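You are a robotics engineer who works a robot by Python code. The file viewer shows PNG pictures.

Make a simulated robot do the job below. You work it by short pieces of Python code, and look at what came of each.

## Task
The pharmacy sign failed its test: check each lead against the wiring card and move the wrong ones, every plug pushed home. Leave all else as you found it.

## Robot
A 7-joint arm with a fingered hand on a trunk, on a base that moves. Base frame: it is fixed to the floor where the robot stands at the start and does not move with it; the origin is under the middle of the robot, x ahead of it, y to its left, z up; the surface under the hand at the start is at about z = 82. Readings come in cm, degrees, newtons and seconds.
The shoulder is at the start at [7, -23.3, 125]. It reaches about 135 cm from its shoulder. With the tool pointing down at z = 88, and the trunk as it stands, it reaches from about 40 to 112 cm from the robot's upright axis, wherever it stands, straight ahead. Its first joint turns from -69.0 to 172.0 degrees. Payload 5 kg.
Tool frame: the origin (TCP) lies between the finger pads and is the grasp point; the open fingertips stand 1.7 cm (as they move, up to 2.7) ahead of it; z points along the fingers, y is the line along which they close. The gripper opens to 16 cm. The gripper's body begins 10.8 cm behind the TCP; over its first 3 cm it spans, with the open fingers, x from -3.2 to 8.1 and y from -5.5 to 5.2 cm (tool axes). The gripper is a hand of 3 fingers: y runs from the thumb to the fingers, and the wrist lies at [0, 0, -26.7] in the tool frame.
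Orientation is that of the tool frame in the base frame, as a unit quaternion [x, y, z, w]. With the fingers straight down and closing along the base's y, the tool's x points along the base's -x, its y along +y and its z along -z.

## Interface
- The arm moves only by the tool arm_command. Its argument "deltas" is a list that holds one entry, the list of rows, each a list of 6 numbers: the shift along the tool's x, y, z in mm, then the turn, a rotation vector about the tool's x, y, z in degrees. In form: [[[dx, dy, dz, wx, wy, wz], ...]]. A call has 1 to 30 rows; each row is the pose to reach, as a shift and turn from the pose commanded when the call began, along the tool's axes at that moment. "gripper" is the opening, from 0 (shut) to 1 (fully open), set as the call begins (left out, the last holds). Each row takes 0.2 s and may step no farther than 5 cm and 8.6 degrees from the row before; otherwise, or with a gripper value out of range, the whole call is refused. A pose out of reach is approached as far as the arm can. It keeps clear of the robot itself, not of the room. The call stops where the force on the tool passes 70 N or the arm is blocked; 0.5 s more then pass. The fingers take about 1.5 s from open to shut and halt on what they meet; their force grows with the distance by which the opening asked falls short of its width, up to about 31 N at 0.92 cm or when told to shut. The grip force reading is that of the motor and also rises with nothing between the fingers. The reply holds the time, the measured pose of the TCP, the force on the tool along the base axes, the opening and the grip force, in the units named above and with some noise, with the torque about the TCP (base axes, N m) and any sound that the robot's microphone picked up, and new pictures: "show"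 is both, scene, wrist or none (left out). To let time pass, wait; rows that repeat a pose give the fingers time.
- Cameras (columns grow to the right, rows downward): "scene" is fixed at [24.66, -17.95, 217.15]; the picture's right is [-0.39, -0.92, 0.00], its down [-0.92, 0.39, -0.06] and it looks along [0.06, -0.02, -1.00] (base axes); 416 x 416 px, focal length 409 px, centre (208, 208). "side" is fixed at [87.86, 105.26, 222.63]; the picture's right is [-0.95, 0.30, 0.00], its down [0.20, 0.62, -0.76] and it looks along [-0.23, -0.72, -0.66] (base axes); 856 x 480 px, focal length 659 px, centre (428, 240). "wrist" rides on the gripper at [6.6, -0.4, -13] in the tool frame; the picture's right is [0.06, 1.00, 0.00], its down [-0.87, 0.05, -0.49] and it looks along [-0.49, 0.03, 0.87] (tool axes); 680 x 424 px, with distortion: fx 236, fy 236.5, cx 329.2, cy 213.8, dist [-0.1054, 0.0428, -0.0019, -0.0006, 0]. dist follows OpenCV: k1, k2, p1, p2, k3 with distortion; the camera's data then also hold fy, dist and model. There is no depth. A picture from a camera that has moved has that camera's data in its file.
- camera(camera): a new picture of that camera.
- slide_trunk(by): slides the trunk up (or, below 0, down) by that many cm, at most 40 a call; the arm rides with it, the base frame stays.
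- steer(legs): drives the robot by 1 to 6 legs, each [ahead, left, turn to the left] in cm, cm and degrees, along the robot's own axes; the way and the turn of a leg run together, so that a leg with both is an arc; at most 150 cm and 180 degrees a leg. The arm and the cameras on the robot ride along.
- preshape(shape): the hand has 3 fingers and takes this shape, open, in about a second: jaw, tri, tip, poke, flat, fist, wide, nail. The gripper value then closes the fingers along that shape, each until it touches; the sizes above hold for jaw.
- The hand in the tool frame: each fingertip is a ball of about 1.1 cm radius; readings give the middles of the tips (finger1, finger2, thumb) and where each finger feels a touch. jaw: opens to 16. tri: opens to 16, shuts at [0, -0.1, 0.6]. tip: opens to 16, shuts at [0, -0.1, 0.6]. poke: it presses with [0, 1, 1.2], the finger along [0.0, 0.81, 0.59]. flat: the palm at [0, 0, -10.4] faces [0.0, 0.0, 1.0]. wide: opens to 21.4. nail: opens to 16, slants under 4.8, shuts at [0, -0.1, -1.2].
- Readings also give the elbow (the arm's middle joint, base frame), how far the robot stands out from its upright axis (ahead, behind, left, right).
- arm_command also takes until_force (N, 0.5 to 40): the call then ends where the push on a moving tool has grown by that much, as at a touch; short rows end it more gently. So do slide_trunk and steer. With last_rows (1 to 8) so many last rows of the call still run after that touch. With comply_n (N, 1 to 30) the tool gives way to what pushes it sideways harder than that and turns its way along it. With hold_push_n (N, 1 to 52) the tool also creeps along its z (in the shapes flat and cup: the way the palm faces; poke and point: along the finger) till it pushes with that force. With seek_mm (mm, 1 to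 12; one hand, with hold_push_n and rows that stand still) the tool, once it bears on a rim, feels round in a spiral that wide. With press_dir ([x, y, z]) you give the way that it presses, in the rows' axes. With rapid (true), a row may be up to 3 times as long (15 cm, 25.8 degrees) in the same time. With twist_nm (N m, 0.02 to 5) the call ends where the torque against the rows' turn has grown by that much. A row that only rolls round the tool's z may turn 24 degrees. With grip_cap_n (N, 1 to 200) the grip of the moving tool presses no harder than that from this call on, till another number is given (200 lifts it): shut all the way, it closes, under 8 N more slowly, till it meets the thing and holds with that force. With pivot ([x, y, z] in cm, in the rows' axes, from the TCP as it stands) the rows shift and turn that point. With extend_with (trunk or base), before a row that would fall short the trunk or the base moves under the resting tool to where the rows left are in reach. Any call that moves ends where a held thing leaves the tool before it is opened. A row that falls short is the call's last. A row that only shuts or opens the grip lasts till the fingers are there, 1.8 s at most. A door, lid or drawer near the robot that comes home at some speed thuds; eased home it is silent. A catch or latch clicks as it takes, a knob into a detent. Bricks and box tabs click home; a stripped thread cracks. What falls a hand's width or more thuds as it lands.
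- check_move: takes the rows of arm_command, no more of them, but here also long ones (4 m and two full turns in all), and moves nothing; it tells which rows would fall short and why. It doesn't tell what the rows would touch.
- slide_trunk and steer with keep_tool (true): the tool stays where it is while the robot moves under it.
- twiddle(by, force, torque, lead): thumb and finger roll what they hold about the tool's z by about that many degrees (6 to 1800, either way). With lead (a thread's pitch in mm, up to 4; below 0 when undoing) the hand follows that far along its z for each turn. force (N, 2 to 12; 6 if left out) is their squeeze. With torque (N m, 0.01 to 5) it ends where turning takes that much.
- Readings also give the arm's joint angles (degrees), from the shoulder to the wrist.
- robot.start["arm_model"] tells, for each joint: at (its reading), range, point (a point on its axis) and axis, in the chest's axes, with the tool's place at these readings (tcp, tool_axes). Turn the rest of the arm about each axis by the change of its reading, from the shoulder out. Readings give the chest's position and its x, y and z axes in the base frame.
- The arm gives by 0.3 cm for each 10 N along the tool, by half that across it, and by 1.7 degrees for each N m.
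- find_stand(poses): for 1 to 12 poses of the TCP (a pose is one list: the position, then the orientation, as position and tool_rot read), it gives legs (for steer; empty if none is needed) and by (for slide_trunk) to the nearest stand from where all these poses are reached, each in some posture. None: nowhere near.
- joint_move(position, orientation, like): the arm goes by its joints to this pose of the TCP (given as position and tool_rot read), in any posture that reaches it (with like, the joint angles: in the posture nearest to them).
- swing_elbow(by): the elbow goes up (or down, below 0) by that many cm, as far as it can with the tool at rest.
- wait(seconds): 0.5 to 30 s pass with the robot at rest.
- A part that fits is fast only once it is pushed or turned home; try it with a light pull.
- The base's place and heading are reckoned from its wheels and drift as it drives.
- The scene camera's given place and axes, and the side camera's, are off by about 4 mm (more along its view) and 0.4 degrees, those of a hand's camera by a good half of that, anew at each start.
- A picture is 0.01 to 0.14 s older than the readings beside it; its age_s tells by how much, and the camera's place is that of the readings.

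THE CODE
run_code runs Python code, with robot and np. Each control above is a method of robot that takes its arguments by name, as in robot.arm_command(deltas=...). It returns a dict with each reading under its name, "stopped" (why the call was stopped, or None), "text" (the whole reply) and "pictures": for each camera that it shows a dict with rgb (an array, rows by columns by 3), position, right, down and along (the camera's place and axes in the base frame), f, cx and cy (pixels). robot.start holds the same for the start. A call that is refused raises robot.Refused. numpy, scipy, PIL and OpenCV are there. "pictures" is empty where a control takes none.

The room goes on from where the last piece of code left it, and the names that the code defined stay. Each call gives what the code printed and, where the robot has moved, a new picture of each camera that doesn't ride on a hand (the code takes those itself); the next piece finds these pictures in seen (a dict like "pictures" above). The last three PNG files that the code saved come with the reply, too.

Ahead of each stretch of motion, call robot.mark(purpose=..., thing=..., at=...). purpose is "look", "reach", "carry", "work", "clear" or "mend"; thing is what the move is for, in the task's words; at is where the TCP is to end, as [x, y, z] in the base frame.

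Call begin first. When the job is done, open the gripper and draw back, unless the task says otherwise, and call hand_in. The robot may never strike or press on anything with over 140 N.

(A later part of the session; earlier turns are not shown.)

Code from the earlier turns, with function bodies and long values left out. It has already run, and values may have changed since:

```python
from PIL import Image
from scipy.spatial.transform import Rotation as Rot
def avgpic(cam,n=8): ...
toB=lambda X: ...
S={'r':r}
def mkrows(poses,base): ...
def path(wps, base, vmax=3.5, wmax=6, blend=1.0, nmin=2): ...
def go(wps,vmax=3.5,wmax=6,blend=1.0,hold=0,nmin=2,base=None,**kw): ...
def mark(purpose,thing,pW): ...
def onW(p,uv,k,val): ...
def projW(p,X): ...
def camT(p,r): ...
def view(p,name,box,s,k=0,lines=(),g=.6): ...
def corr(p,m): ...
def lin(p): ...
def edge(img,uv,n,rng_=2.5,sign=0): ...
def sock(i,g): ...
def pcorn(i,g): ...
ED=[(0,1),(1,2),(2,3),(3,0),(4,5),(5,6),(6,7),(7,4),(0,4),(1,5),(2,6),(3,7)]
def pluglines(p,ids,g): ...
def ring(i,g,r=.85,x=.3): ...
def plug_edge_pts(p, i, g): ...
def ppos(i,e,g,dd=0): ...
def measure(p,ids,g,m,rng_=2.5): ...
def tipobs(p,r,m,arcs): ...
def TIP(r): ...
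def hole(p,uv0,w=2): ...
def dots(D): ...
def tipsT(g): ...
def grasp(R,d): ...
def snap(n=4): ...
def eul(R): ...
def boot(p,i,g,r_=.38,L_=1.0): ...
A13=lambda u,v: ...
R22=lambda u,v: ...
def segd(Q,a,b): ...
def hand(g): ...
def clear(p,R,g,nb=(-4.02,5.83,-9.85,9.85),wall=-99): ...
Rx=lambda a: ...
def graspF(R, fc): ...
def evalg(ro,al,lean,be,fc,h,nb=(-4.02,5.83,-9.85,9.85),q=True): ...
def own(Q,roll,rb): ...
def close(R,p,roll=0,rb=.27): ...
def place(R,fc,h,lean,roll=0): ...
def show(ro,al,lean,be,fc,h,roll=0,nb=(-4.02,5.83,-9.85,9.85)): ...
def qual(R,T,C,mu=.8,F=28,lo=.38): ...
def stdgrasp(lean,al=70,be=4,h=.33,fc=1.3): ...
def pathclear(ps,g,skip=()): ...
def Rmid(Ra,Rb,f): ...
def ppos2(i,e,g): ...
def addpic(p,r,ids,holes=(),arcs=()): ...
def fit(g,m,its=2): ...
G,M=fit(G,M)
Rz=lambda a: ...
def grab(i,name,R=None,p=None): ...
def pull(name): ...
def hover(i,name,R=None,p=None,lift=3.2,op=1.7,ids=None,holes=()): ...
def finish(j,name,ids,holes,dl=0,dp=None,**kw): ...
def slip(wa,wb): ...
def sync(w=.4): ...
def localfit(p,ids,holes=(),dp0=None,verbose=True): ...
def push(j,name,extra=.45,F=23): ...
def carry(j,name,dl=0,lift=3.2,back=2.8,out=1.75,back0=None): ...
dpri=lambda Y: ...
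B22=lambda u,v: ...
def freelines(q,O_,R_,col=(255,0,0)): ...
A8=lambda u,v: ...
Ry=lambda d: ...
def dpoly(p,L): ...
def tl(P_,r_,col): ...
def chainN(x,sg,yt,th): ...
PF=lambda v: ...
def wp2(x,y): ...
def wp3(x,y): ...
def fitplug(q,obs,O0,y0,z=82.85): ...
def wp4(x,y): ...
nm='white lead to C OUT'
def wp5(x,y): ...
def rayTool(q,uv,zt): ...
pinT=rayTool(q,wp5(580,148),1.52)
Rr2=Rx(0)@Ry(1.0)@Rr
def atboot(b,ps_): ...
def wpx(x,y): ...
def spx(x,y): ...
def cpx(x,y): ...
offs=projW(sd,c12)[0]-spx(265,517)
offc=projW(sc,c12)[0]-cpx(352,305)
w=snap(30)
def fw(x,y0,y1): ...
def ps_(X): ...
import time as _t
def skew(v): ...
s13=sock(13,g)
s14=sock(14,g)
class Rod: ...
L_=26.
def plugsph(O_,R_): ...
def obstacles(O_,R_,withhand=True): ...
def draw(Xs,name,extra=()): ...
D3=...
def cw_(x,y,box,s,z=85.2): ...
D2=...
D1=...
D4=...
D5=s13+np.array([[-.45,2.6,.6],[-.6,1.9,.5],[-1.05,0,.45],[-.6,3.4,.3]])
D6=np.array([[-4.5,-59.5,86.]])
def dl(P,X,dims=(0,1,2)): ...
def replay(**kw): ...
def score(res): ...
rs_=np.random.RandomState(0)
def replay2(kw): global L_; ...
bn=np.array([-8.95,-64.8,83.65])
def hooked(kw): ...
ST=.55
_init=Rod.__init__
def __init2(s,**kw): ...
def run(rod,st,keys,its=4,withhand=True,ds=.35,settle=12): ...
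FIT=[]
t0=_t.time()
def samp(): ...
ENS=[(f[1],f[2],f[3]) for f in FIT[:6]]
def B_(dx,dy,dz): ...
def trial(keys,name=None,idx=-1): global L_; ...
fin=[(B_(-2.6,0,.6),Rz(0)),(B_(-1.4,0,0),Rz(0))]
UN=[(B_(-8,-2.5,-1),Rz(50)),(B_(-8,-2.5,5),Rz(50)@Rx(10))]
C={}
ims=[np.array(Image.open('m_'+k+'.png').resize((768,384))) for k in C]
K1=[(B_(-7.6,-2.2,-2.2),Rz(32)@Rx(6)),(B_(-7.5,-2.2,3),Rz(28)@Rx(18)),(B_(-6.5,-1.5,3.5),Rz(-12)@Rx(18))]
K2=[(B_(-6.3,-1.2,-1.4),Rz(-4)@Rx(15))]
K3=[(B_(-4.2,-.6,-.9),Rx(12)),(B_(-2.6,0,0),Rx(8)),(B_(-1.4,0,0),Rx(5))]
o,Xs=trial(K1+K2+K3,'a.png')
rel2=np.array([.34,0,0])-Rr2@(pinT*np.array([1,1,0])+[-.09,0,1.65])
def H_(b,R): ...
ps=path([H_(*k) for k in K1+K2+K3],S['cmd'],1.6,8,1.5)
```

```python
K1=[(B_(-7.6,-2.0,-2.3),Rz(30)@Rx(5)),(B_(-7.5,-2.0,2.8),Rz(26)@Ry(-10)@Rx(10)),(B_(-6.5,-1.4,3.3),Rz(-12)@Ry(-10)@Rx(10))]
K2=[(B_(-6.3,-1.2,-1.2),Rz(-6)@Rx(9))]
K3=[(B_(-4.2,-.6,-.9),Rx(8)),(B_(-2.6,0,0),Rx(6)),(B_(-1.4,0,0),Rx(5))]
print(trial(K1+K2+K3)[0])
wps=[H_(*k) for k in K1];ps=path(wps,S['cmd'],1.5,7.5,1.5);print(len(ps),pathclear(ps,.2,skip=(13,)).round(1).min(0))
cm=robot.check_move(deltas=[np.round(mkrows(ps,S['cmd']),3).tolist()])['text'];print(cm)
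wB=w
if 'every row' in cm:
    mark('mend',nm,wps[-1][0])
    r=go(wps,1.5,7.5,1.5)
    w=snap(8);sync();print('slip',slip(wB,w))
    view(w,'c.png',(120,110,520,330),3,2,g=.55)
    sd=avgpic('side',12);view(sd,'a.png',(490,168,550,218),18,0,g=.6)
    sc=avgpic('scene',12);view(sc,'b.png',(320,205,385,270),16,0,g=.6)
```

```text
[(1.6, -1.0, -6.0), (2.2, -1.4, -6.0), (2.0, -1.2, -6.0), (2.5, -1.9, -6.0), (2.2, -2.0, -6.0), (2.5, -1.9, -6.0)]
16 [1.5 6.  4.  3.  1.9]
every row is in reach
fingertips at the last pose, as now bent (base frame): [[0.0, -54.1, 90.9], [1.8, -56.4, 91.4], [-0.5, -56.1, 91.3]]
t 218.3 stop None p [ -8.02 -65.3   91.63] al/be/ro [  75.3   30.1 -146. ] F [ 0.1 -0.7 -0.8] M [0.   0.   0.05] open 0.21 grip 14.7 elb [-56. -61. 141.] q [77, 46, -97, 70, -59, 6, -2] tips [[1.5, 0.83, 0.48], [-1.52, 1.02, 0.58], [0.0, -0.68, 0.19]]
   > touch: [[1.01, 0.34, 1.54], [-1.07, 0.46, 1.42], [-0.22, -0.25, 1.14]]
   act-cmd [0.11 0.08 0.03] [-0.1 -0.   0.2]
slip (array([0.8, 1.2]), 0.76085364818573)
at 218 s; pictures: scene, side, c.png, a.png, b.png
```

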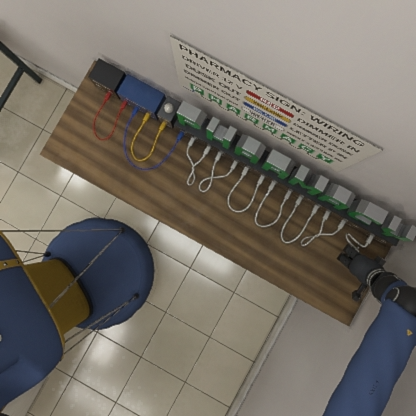

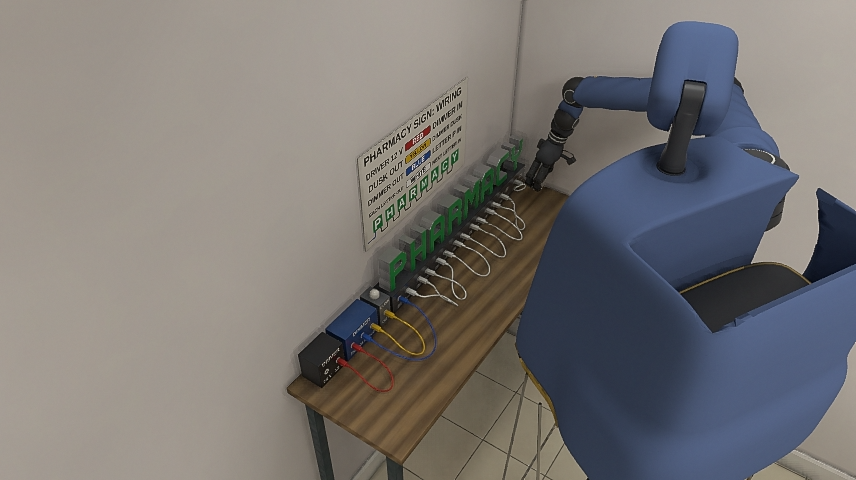

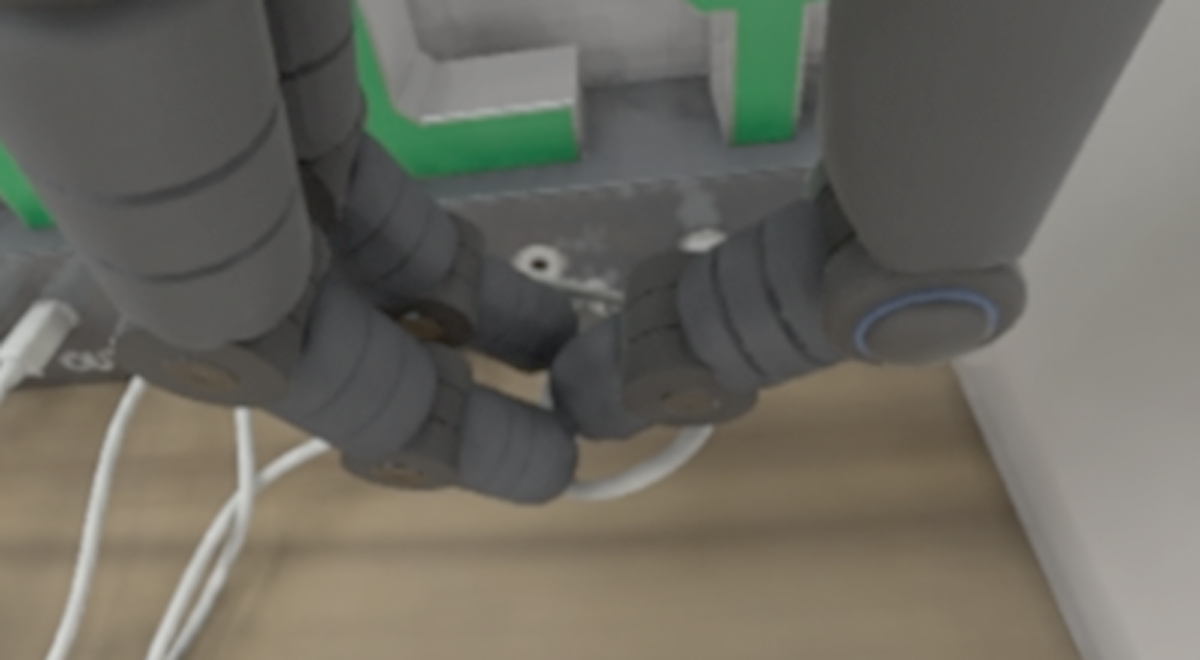

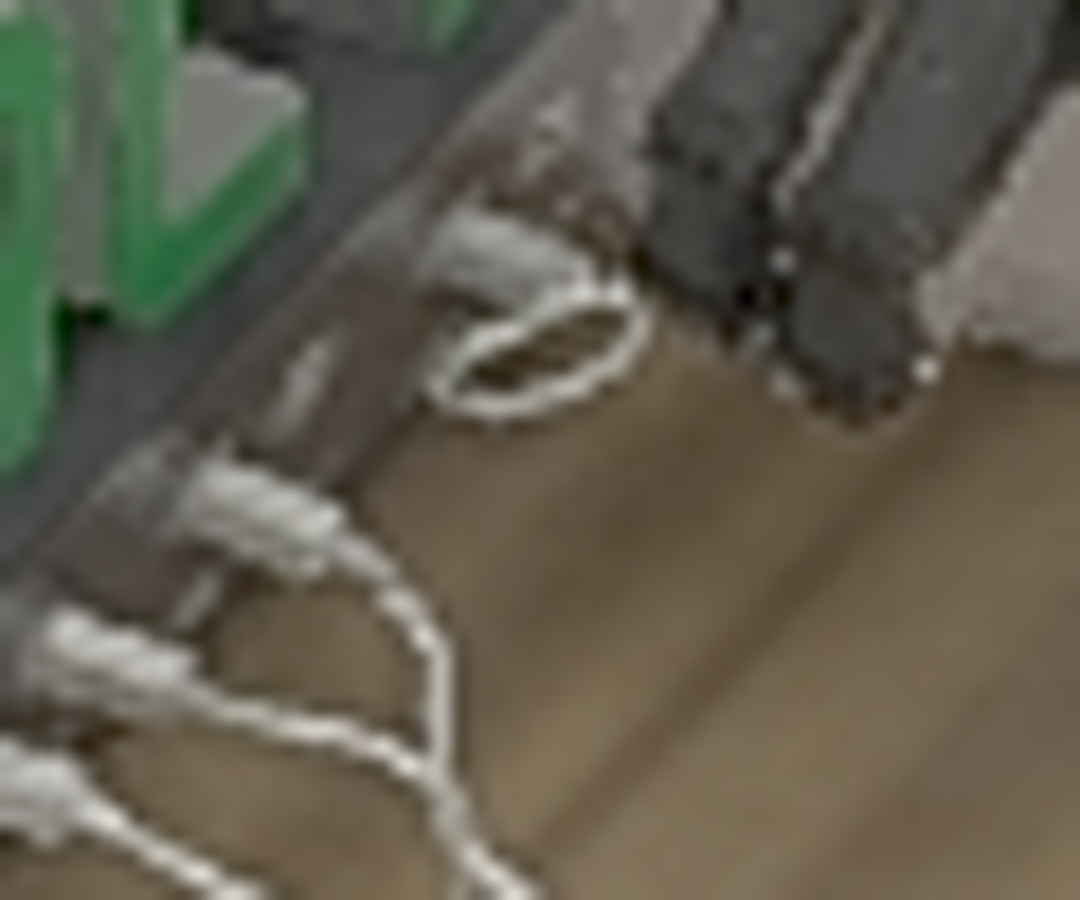

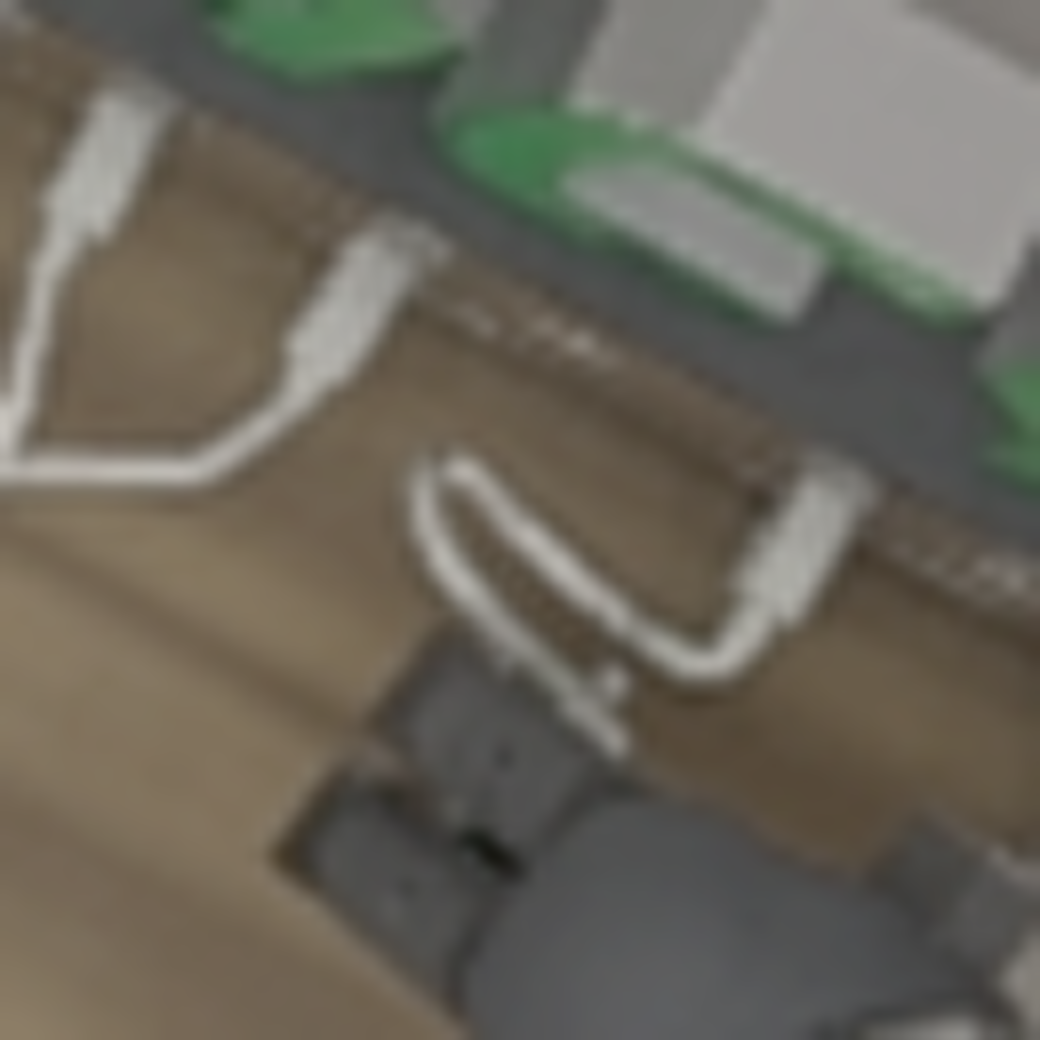

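```python
w=snap(20);q=corr(w,M);a,Ra=S['act'];Rpl=Ra@Rr2.T;Opl=a-Rpl@rel2
view(w,'a.png',(290,160,370,260),10,2,g=.55)
view(w,'b.png',(300,210,350,255),20,2,freelines(q,Opl,Rpl@Rx(38)),g=.55)
sc=avgpic('scene',20);L=[]
def pc_(X): return projW(sc,X)-offc
L.append((pc_(Opl+np.array([[.6,0,0],[-.3,0,0]])@Rpl.T),(255,0,0)))
view(sc,'c.png',(342,228,372,258),32,0,L,g=.6)
```

```text
at 218 s; pictures: a.png, b.png, c.png
```

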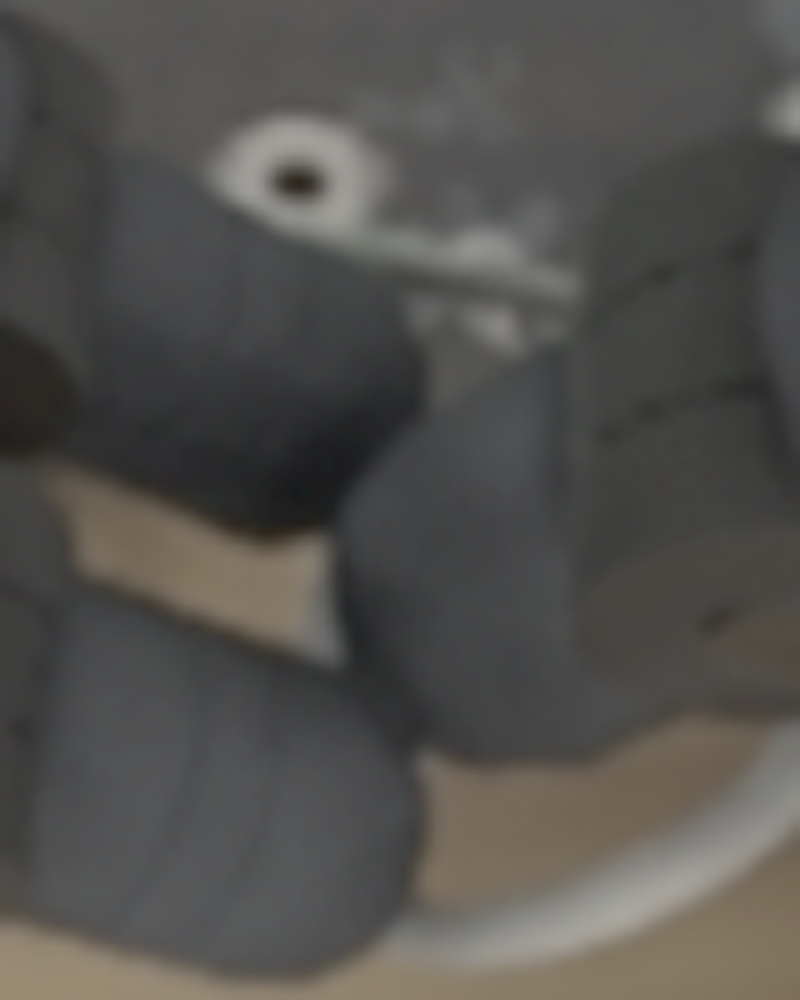

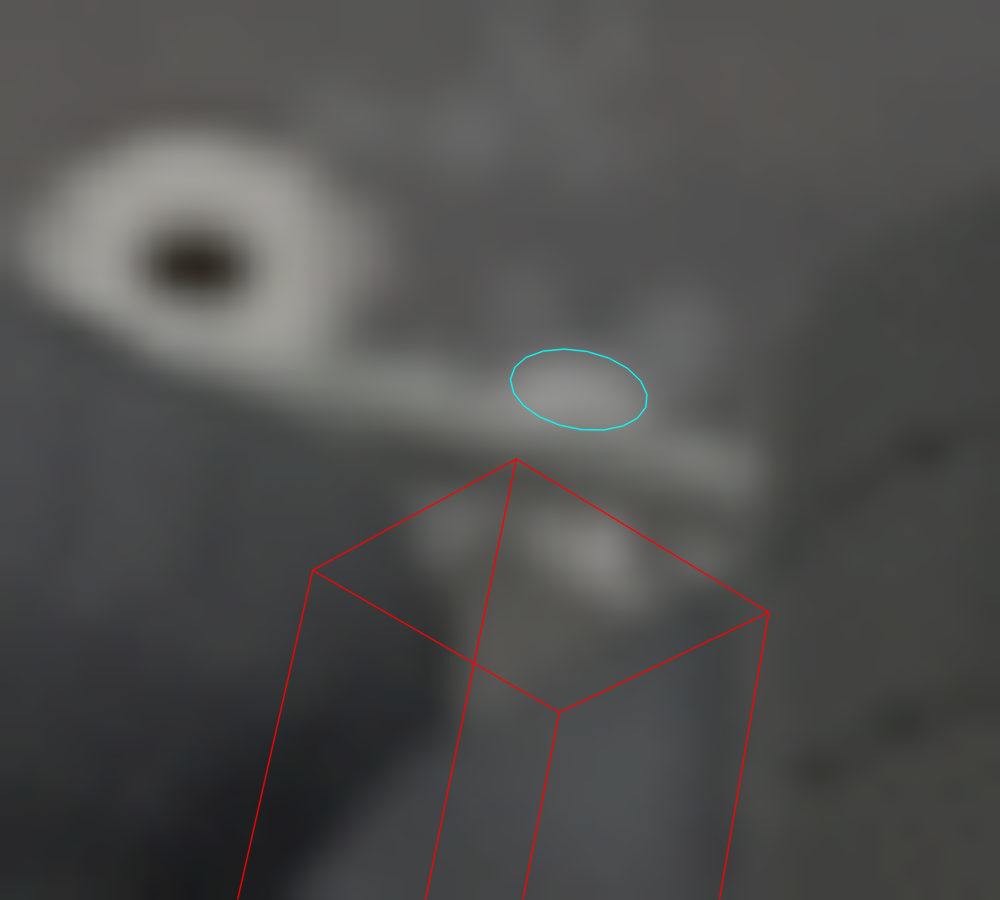

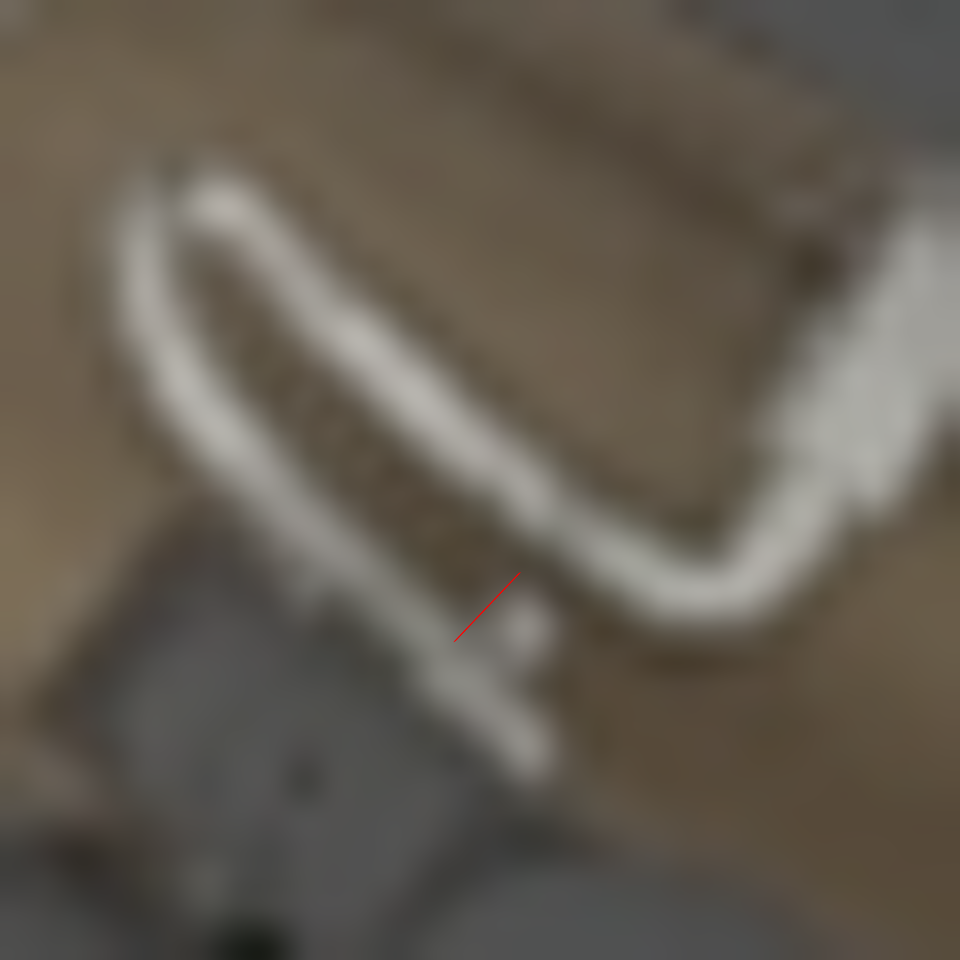

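```python
def freeat(keys):
    global L_
    o_=[]
    for kw,rod,st in ENS[:4]:
        L_=kw['L'];st2,o=run(rod.copy(),st,K1+keys,its=3,ds=.5,settle=4);X=o[-1];b,R=keys[-1]
        Xd=np.concatenate([X[:-1]+(X[1:]-X[:-1])*t for t in (0,.25,.5,.75)]);P=(Xd-b)@R-[4.1,0,0]
        m=(np.abs(P[:,0]-.5)<.25)&(np.abs(P[:,1])<7);k=np.nonzero(m)[0];k=k[np.abs(P[k,1]).argmin()] if len(k) else None
        o_.append(P[k,1:].round(1).tolist() if k is not None else None)
    return o_
for d,yz in (((-7.6,-2,2),30),((-9.4,-3,2),65),((-13,2,3),25),((-13,2,3),40),((-13,0,3),40),((-14,3,3),35),((-11,0,3),50)):
    print(d,yz,freeat([(B_(*d),Rz(yz))]))
```

```text
(-7.6, -2, 2) 30 [[0.5, -1.4], [1.1, -1.5], [1.1, -1.5], [0.1, -2.1]]
(-9.4, -3, 2) 65 [[-1.6, -1.1], [-1.1, -1.4], [-1.2, -1.2], [-2.5, -2.1]]
(-13, 2, 3) 25 [[-1.5, -1.4], [-1.1, -1.6], [-1.1, -1.5], [-2.3, -2.0]]
(-13, 2, 3) 40 [[-2.4, -1.6], [-2.1, -1.7], [-2.1, -1.6], [-3.4, -2.2]]
(-13, 0, 3) 40 [[-1.7, -1.3], [-1.4, -1.5], [-1.4, -1.4], [-2.6, -2.0]]
(-14, 3, 3) 35 [[-2.6, -1.4], [-2.3, -1.6], [-2.3, -1.5], [-3.6, -2.0]]
(-11, 0, 3) 50 [[-2.0, -1.7], [-1.6, -1.9], [-1.5, -1.8], [-2.9, -2.4]]
at 218 s; pictures: none, as the robot has not moved
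```

```python
wps=[H_(B_(-14,3,3.6),Rz(38)@Rx(8))]
ps=path(wps,S['cmd'],1.8,7.5,1.5);print(len(ps),pathclear(ps,.2,skip=(13,)).round(1).min(0))
cm=robot.check_move(deltas=[np.round(mkrows(ps,S['cmd']),3).tolist()])['text'];print(cm)
wB=w
if 'every row' in cm:
    mark('mend',nm,wps[-1][0])
    r=go(wps,1.8,7.5,1.5)
    w=snap(12);sync();q=corr(w,M);a,Ra=S['act'];Rpl=Ra@Rr2.T;Opl=a-Rpl@rel2
    view(w,'c.png',(120,110,520,330),3,2,g=.55)
    view(w,'a.png',(290,160,370,260),10,2,g=.55)
    sd=avgpic('side',12);view(sd,'b.png',(500,160,570,218),16,0,g=.6)
```

```text
9 [7.7 8.2 7.3 6.8 4.6]
every row is in reach
fingertips at the last pose, as now bent (base frame): [[-1.6, -45.7, 91.2], [1.4, -45.8, 91.3], [-0.3, -47.4, 91.4]]
t 220.4 stop None p [-15.34 -59.88  91.68] al/be/ro [  82.   119.8 -105.1] F [-0.8  0.3 -0.5] M [ 0.    0.   -0.01] open 0.2 grip 15.1 elb [-52. -60. 146.] q [85, 42, -111, 74, -69, 9, -41] tips [[1.5, 0.83, 0.48], [-1.52, 1.02, 0.58], [0.0, -0.68, 0.19]]
   > touch: [[1.06, 0.43, 1.48], [-1.07, 0.44, 1.6], [-0.26, -0.21, 1.15]]
   act-cmd [ 0.1   0.09 -0.08] [ 0.1 -0.1 -0.1]
at 220 s; pictures: scene, side, c.png, a.png, b.png
```

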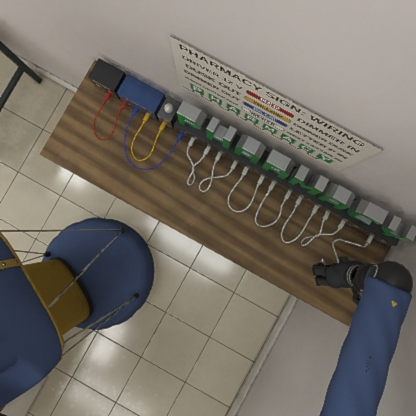

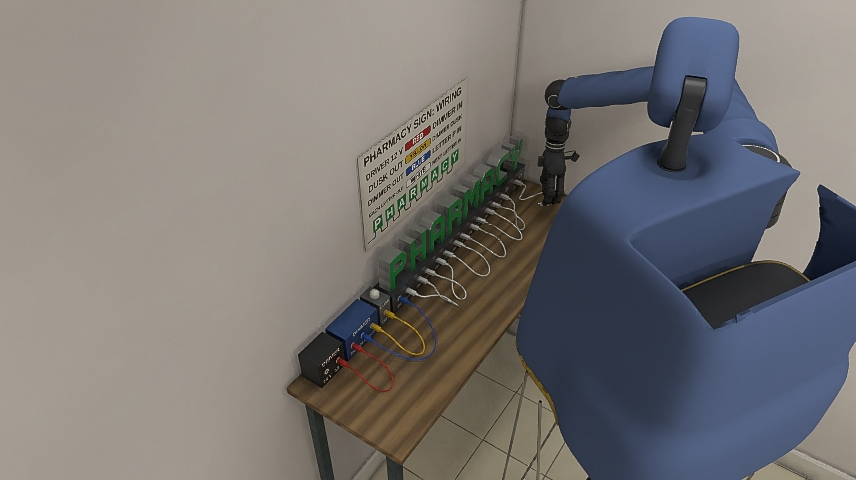

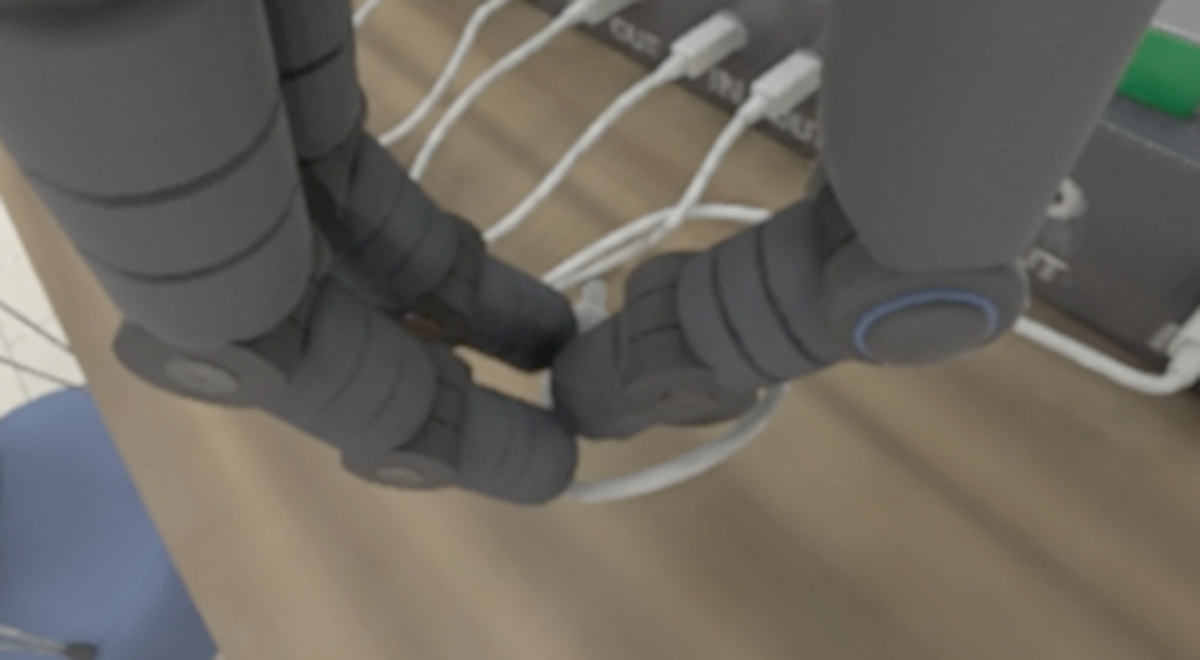

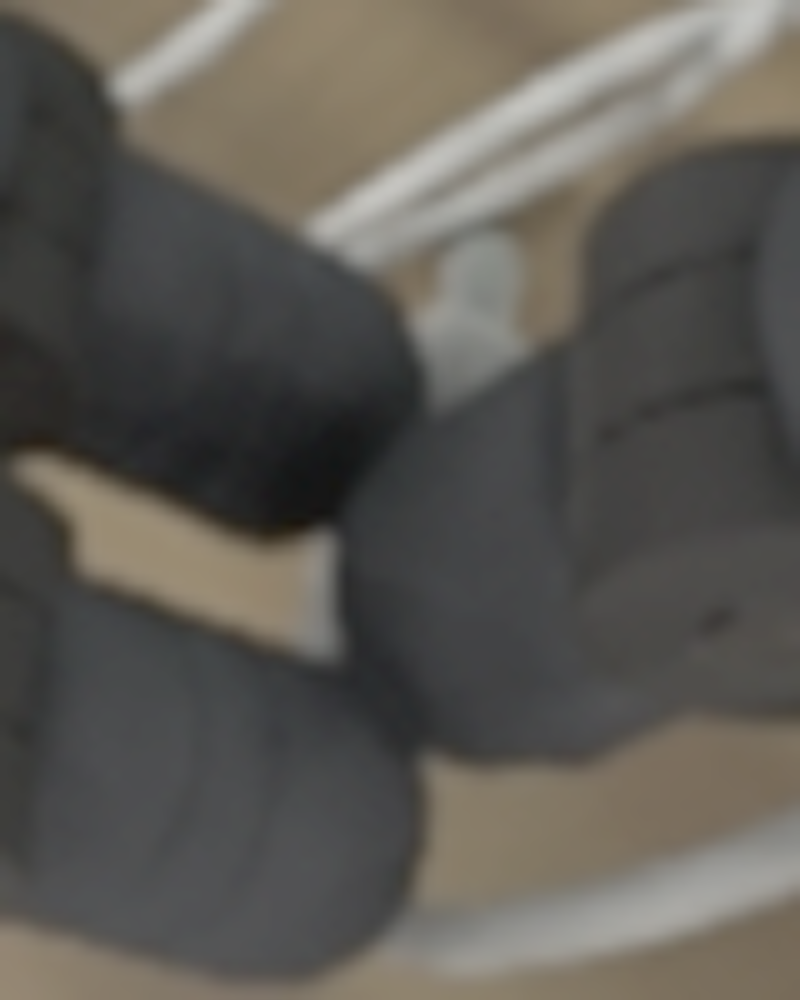

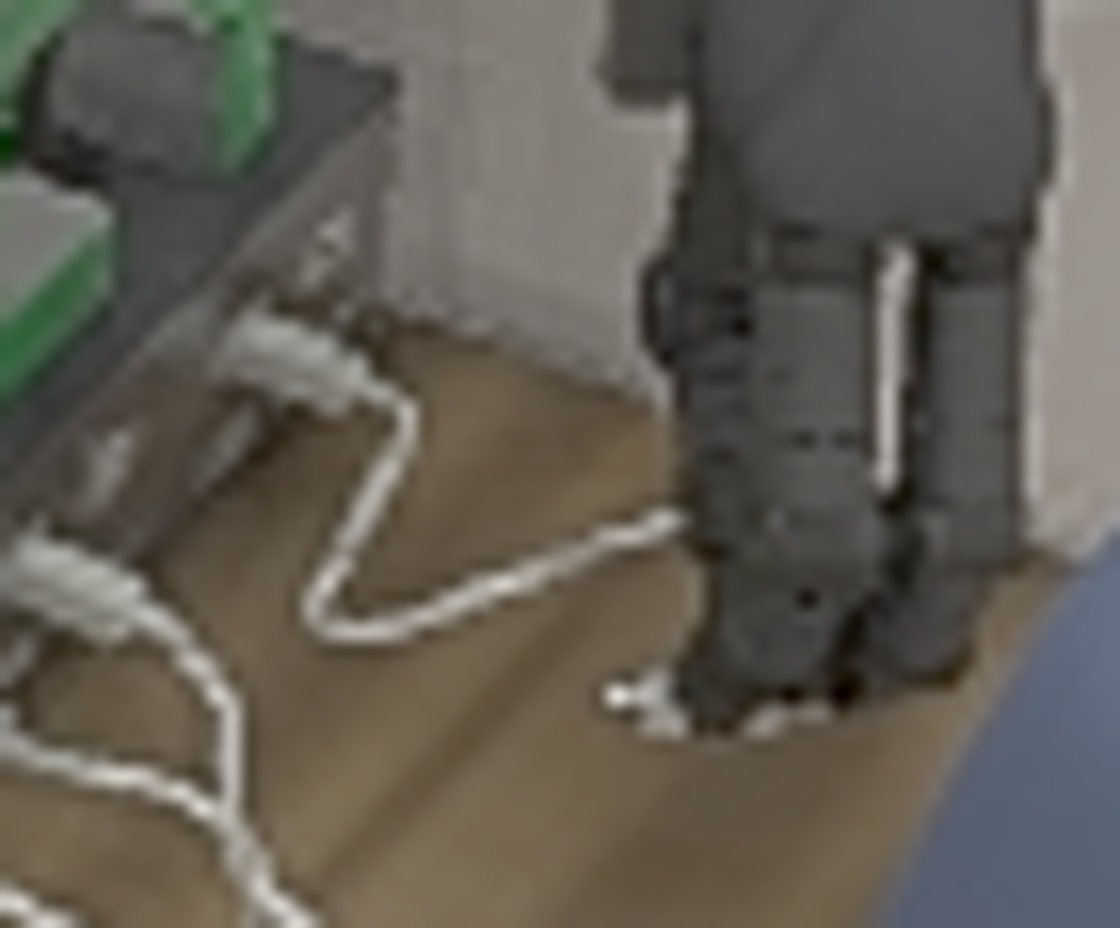

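```python
w=snap(20);q=corr(w,M);a,Ra=S['act'];sd=avgpic('side',30);sc=avgpic('scene',20)
dpn=localfit(w,[10,11,14],[]);g=G.copy();g[:3]+=dpn
def cen(p,uv,rad=3.2,th=.5):
    im=p['rgb'].astype(np.float32).min(2);x,y=np.round(uv).astype(int);Y,X=np.mgrid[y-8:y+9,x-8:x+9];v=im[y-8:y+9,x-8:x+9]
    m=(np.hypot(X-uv[0],Y-uv[1])<rad);wt=np.clip(v-(v[m].min()+th*(v[m].max()-v[m].min())),0,None)*m;return np.array([(X*wt).sum(),(Y*wt).sum()])/wt.sum()
def ps_(X): return projW(sd,X)-offs
def wp6(x,y): return np.array([370-(x+.5)/10-.5,260-(y+.5)/10-.5])
L=[]
for i in (11,12,14):
    uv=ps_(pcorn(i,g));L+=[(uv[list(e)],(255,0,0)) for e in ED]
    for x_ in (-4.1,): L.append((ps_(sock(i,g)+[x_,0,0]),(255,0,0)))
P_=np.array([rayTool(q,wp6(486,268),z) for z in (1.0,1.3,1.65,2.0,2.3)]);print(P_.round(2))
for p in P_: L.append((ps_(a+Ra@p),(0,255,0)))
T=np.array(r['fingertips']);t_=np.linspace(0,2*np.pi,30)
for k in (0,1):
    c_=ps_(a+Ra@T[k])[0];L.append((c_+np.c_[np.cos(t_),np.sin(t_)]*1.05*659/np.linalg.norm(toB(a)-sd['position'])*1.03,(0,255,255)))
view(sd,'a.png',(492,175,564,215),20,0,L,g=.6)
view(sd,'b.png',(532,192,562,212),40,0,L,g=.6)
view(sc,'c.png',(310,220,385,290),14,0,g=.6)
```

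```text
dp [-0.06  0.01  0.16] prior [-0.13  0.    0.1 ] n 21 cost 1.4
[[-2.88 -0.37  1.  ]
 [-3.08 -0.37  1.3 ]
 [-3.32 -0.37  1.65]
 [-3.56 -0.38  2.  ]
 [-3.77 -0.38  2.3 ]]
at 220 s; pictures: a.png, b.png, c.png
```

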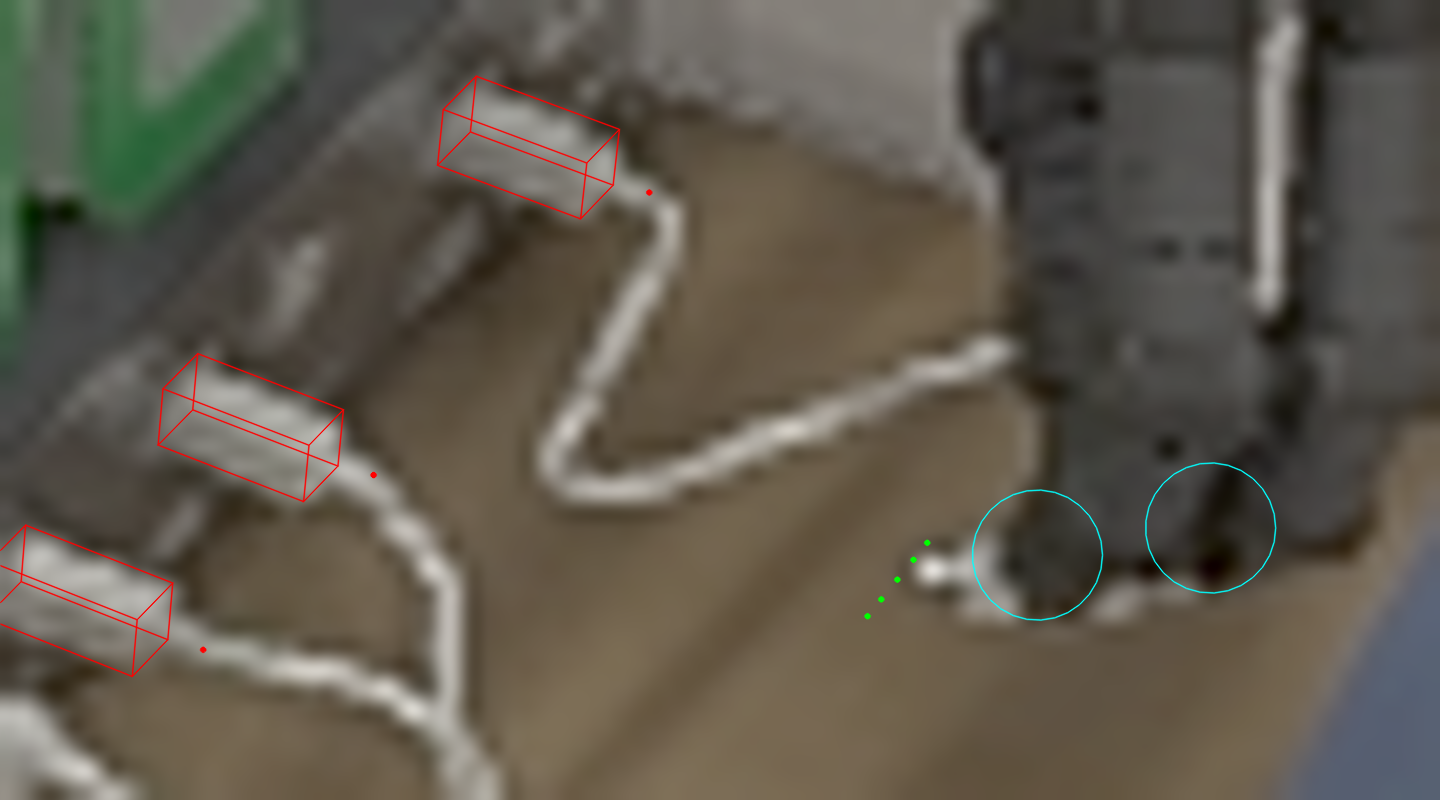

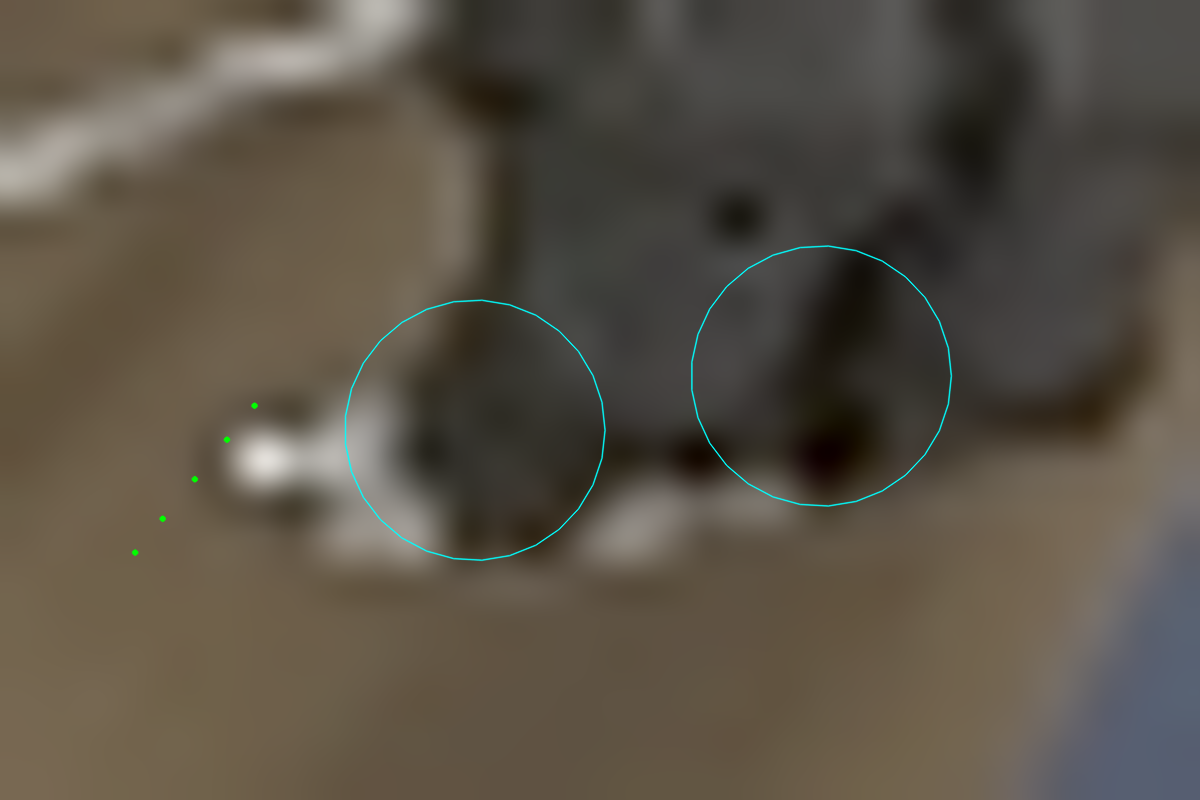

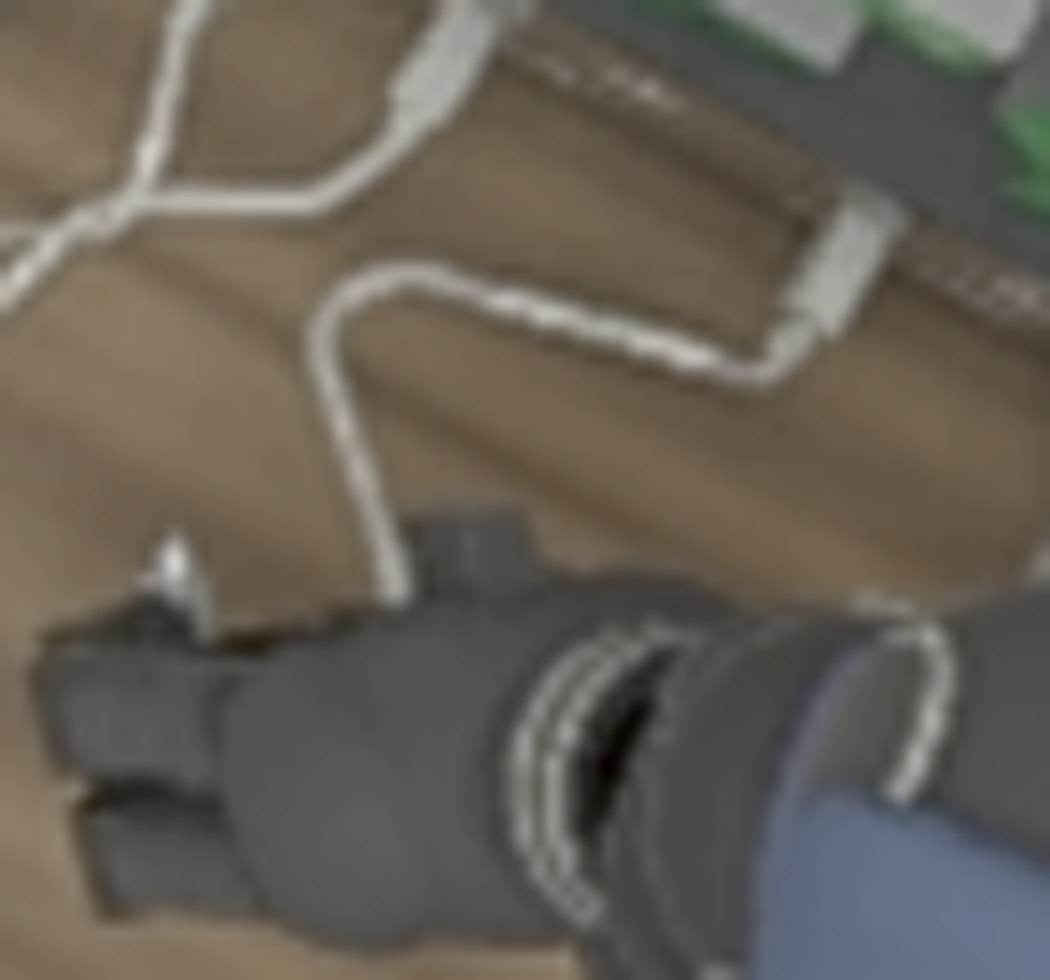

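```python
def spx(x,y): return np.array([492+(x+.5)/20-.5,175+(y+.5)/20-.5])
def cpx(x,y): return np.array([310+(x+.5)/14-.5,220+(y+.5)/14-.5])
offs2=offs-[.6,-.2];offc2=projW(sc,sock(14,g)+[-1.7,0,0])[0]-cpx(842,265)
Ls=np.array([spx(*p) for p in [(670,215),(640,295),(590,390),(550,460),(590,490),(660,485),(790,432),(920,378),(1010,348),(1100,320)]])+offs2
D7=[]
for p in [(690,352),(530,312),(410,275),(345,300),(322,350),(350,450),(380,540),(398,595)]:
    zs=np.arange(82.2,93,.05);X=np.array([onW(sc,cpx(*p)+offc2,2,z) for z in zs]);e=np.array([dpoly(u,Ls) for u in projW(sd,X)])
    x=X[e.argmin()];D7.append(x);print(p,(x-s13).round(1),((x-Opl)@Rpl).round(1))
pinT=rayTool(q,wp6(486,268),1.56);rel2=np.array([.34,0,0])-Rr2@pinT;print(pinT,rel2)
K0=[(B_(-14,3,3.6),Rz(38)@Rx(8))]
Ka=[(B_(-11,1.5,5.5),Rz(18)@Ry(-14)@Rx(10)),(B_(-6.8,-1.0,4.5),Rz(-12)@Ry(-14)@Rx(10))]
o,Xs=trial(K1+K0+Ka+K2+K3,'a.png');print(o);draw([x[3] for x in Xs],'b.png',[(7,D7)])
for x in Xs:
    X=x[5];b,R=Ka[-1];Xd=np.concatenate([X[:-1]+(X[1:]-X[:-1])*t for t in (0,.25,.5,.75)]);P=(Xd-b)@R-[4.1,0,0];m=(np.abs(P[:,1])<.2)&(P[:,0]>-4);print(P[m][np.argmax(P[m][:,2])].round(1))
```

```text
(690, 352) [-5.1 -3.6  0.6] [  1.9 -13.5  -1.2]
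(530, 312) [-6.1  0.2  1.2] [ 3.4 -9.8 -1.2]
(410, 275) [-6.7  3.   1.4] [ 4.7 -7.2 -1.4]
(345, 300) [-8.4  5.2  5.4] [ 4.8 -4.   2.2]
(322, 350) [-9.3  4.2  2.3] [ 3.4 -4.6 -0.8]
(350, 450) [-11.1   3.    3.5] [ 1.3 -4.3  0.4]
(380, 540) [-12.6   1.8   4.4] [-0.6 -4.2  1.4]
(398, 595) [-13.5   1.    4.8] [-1.8 -4.2  1.8]
[-3.26092986 -0.3738762   1.56      ] [-2.92832894 -0.02932685  1.58877717]
[(1.3, -0.7, -6.0), (0.4, -0.4, -6.0), (0.8, 0.7, -6.0), (2.3, -1.8, -6.0), (0.5, -0.5, -6.0), (0.7, 0.7, -6.0)]
[-1.4 -0.1 -1.5]
[-1.8  0.  -1.6]
[-1.8 -0.1 -1.4]
[-1.5 -0.  -3. ]
[-2.  -0.  -1.5]
[-1.4 -0.1 -2.5]
at 220 s; pictures: a.png, b.png
```

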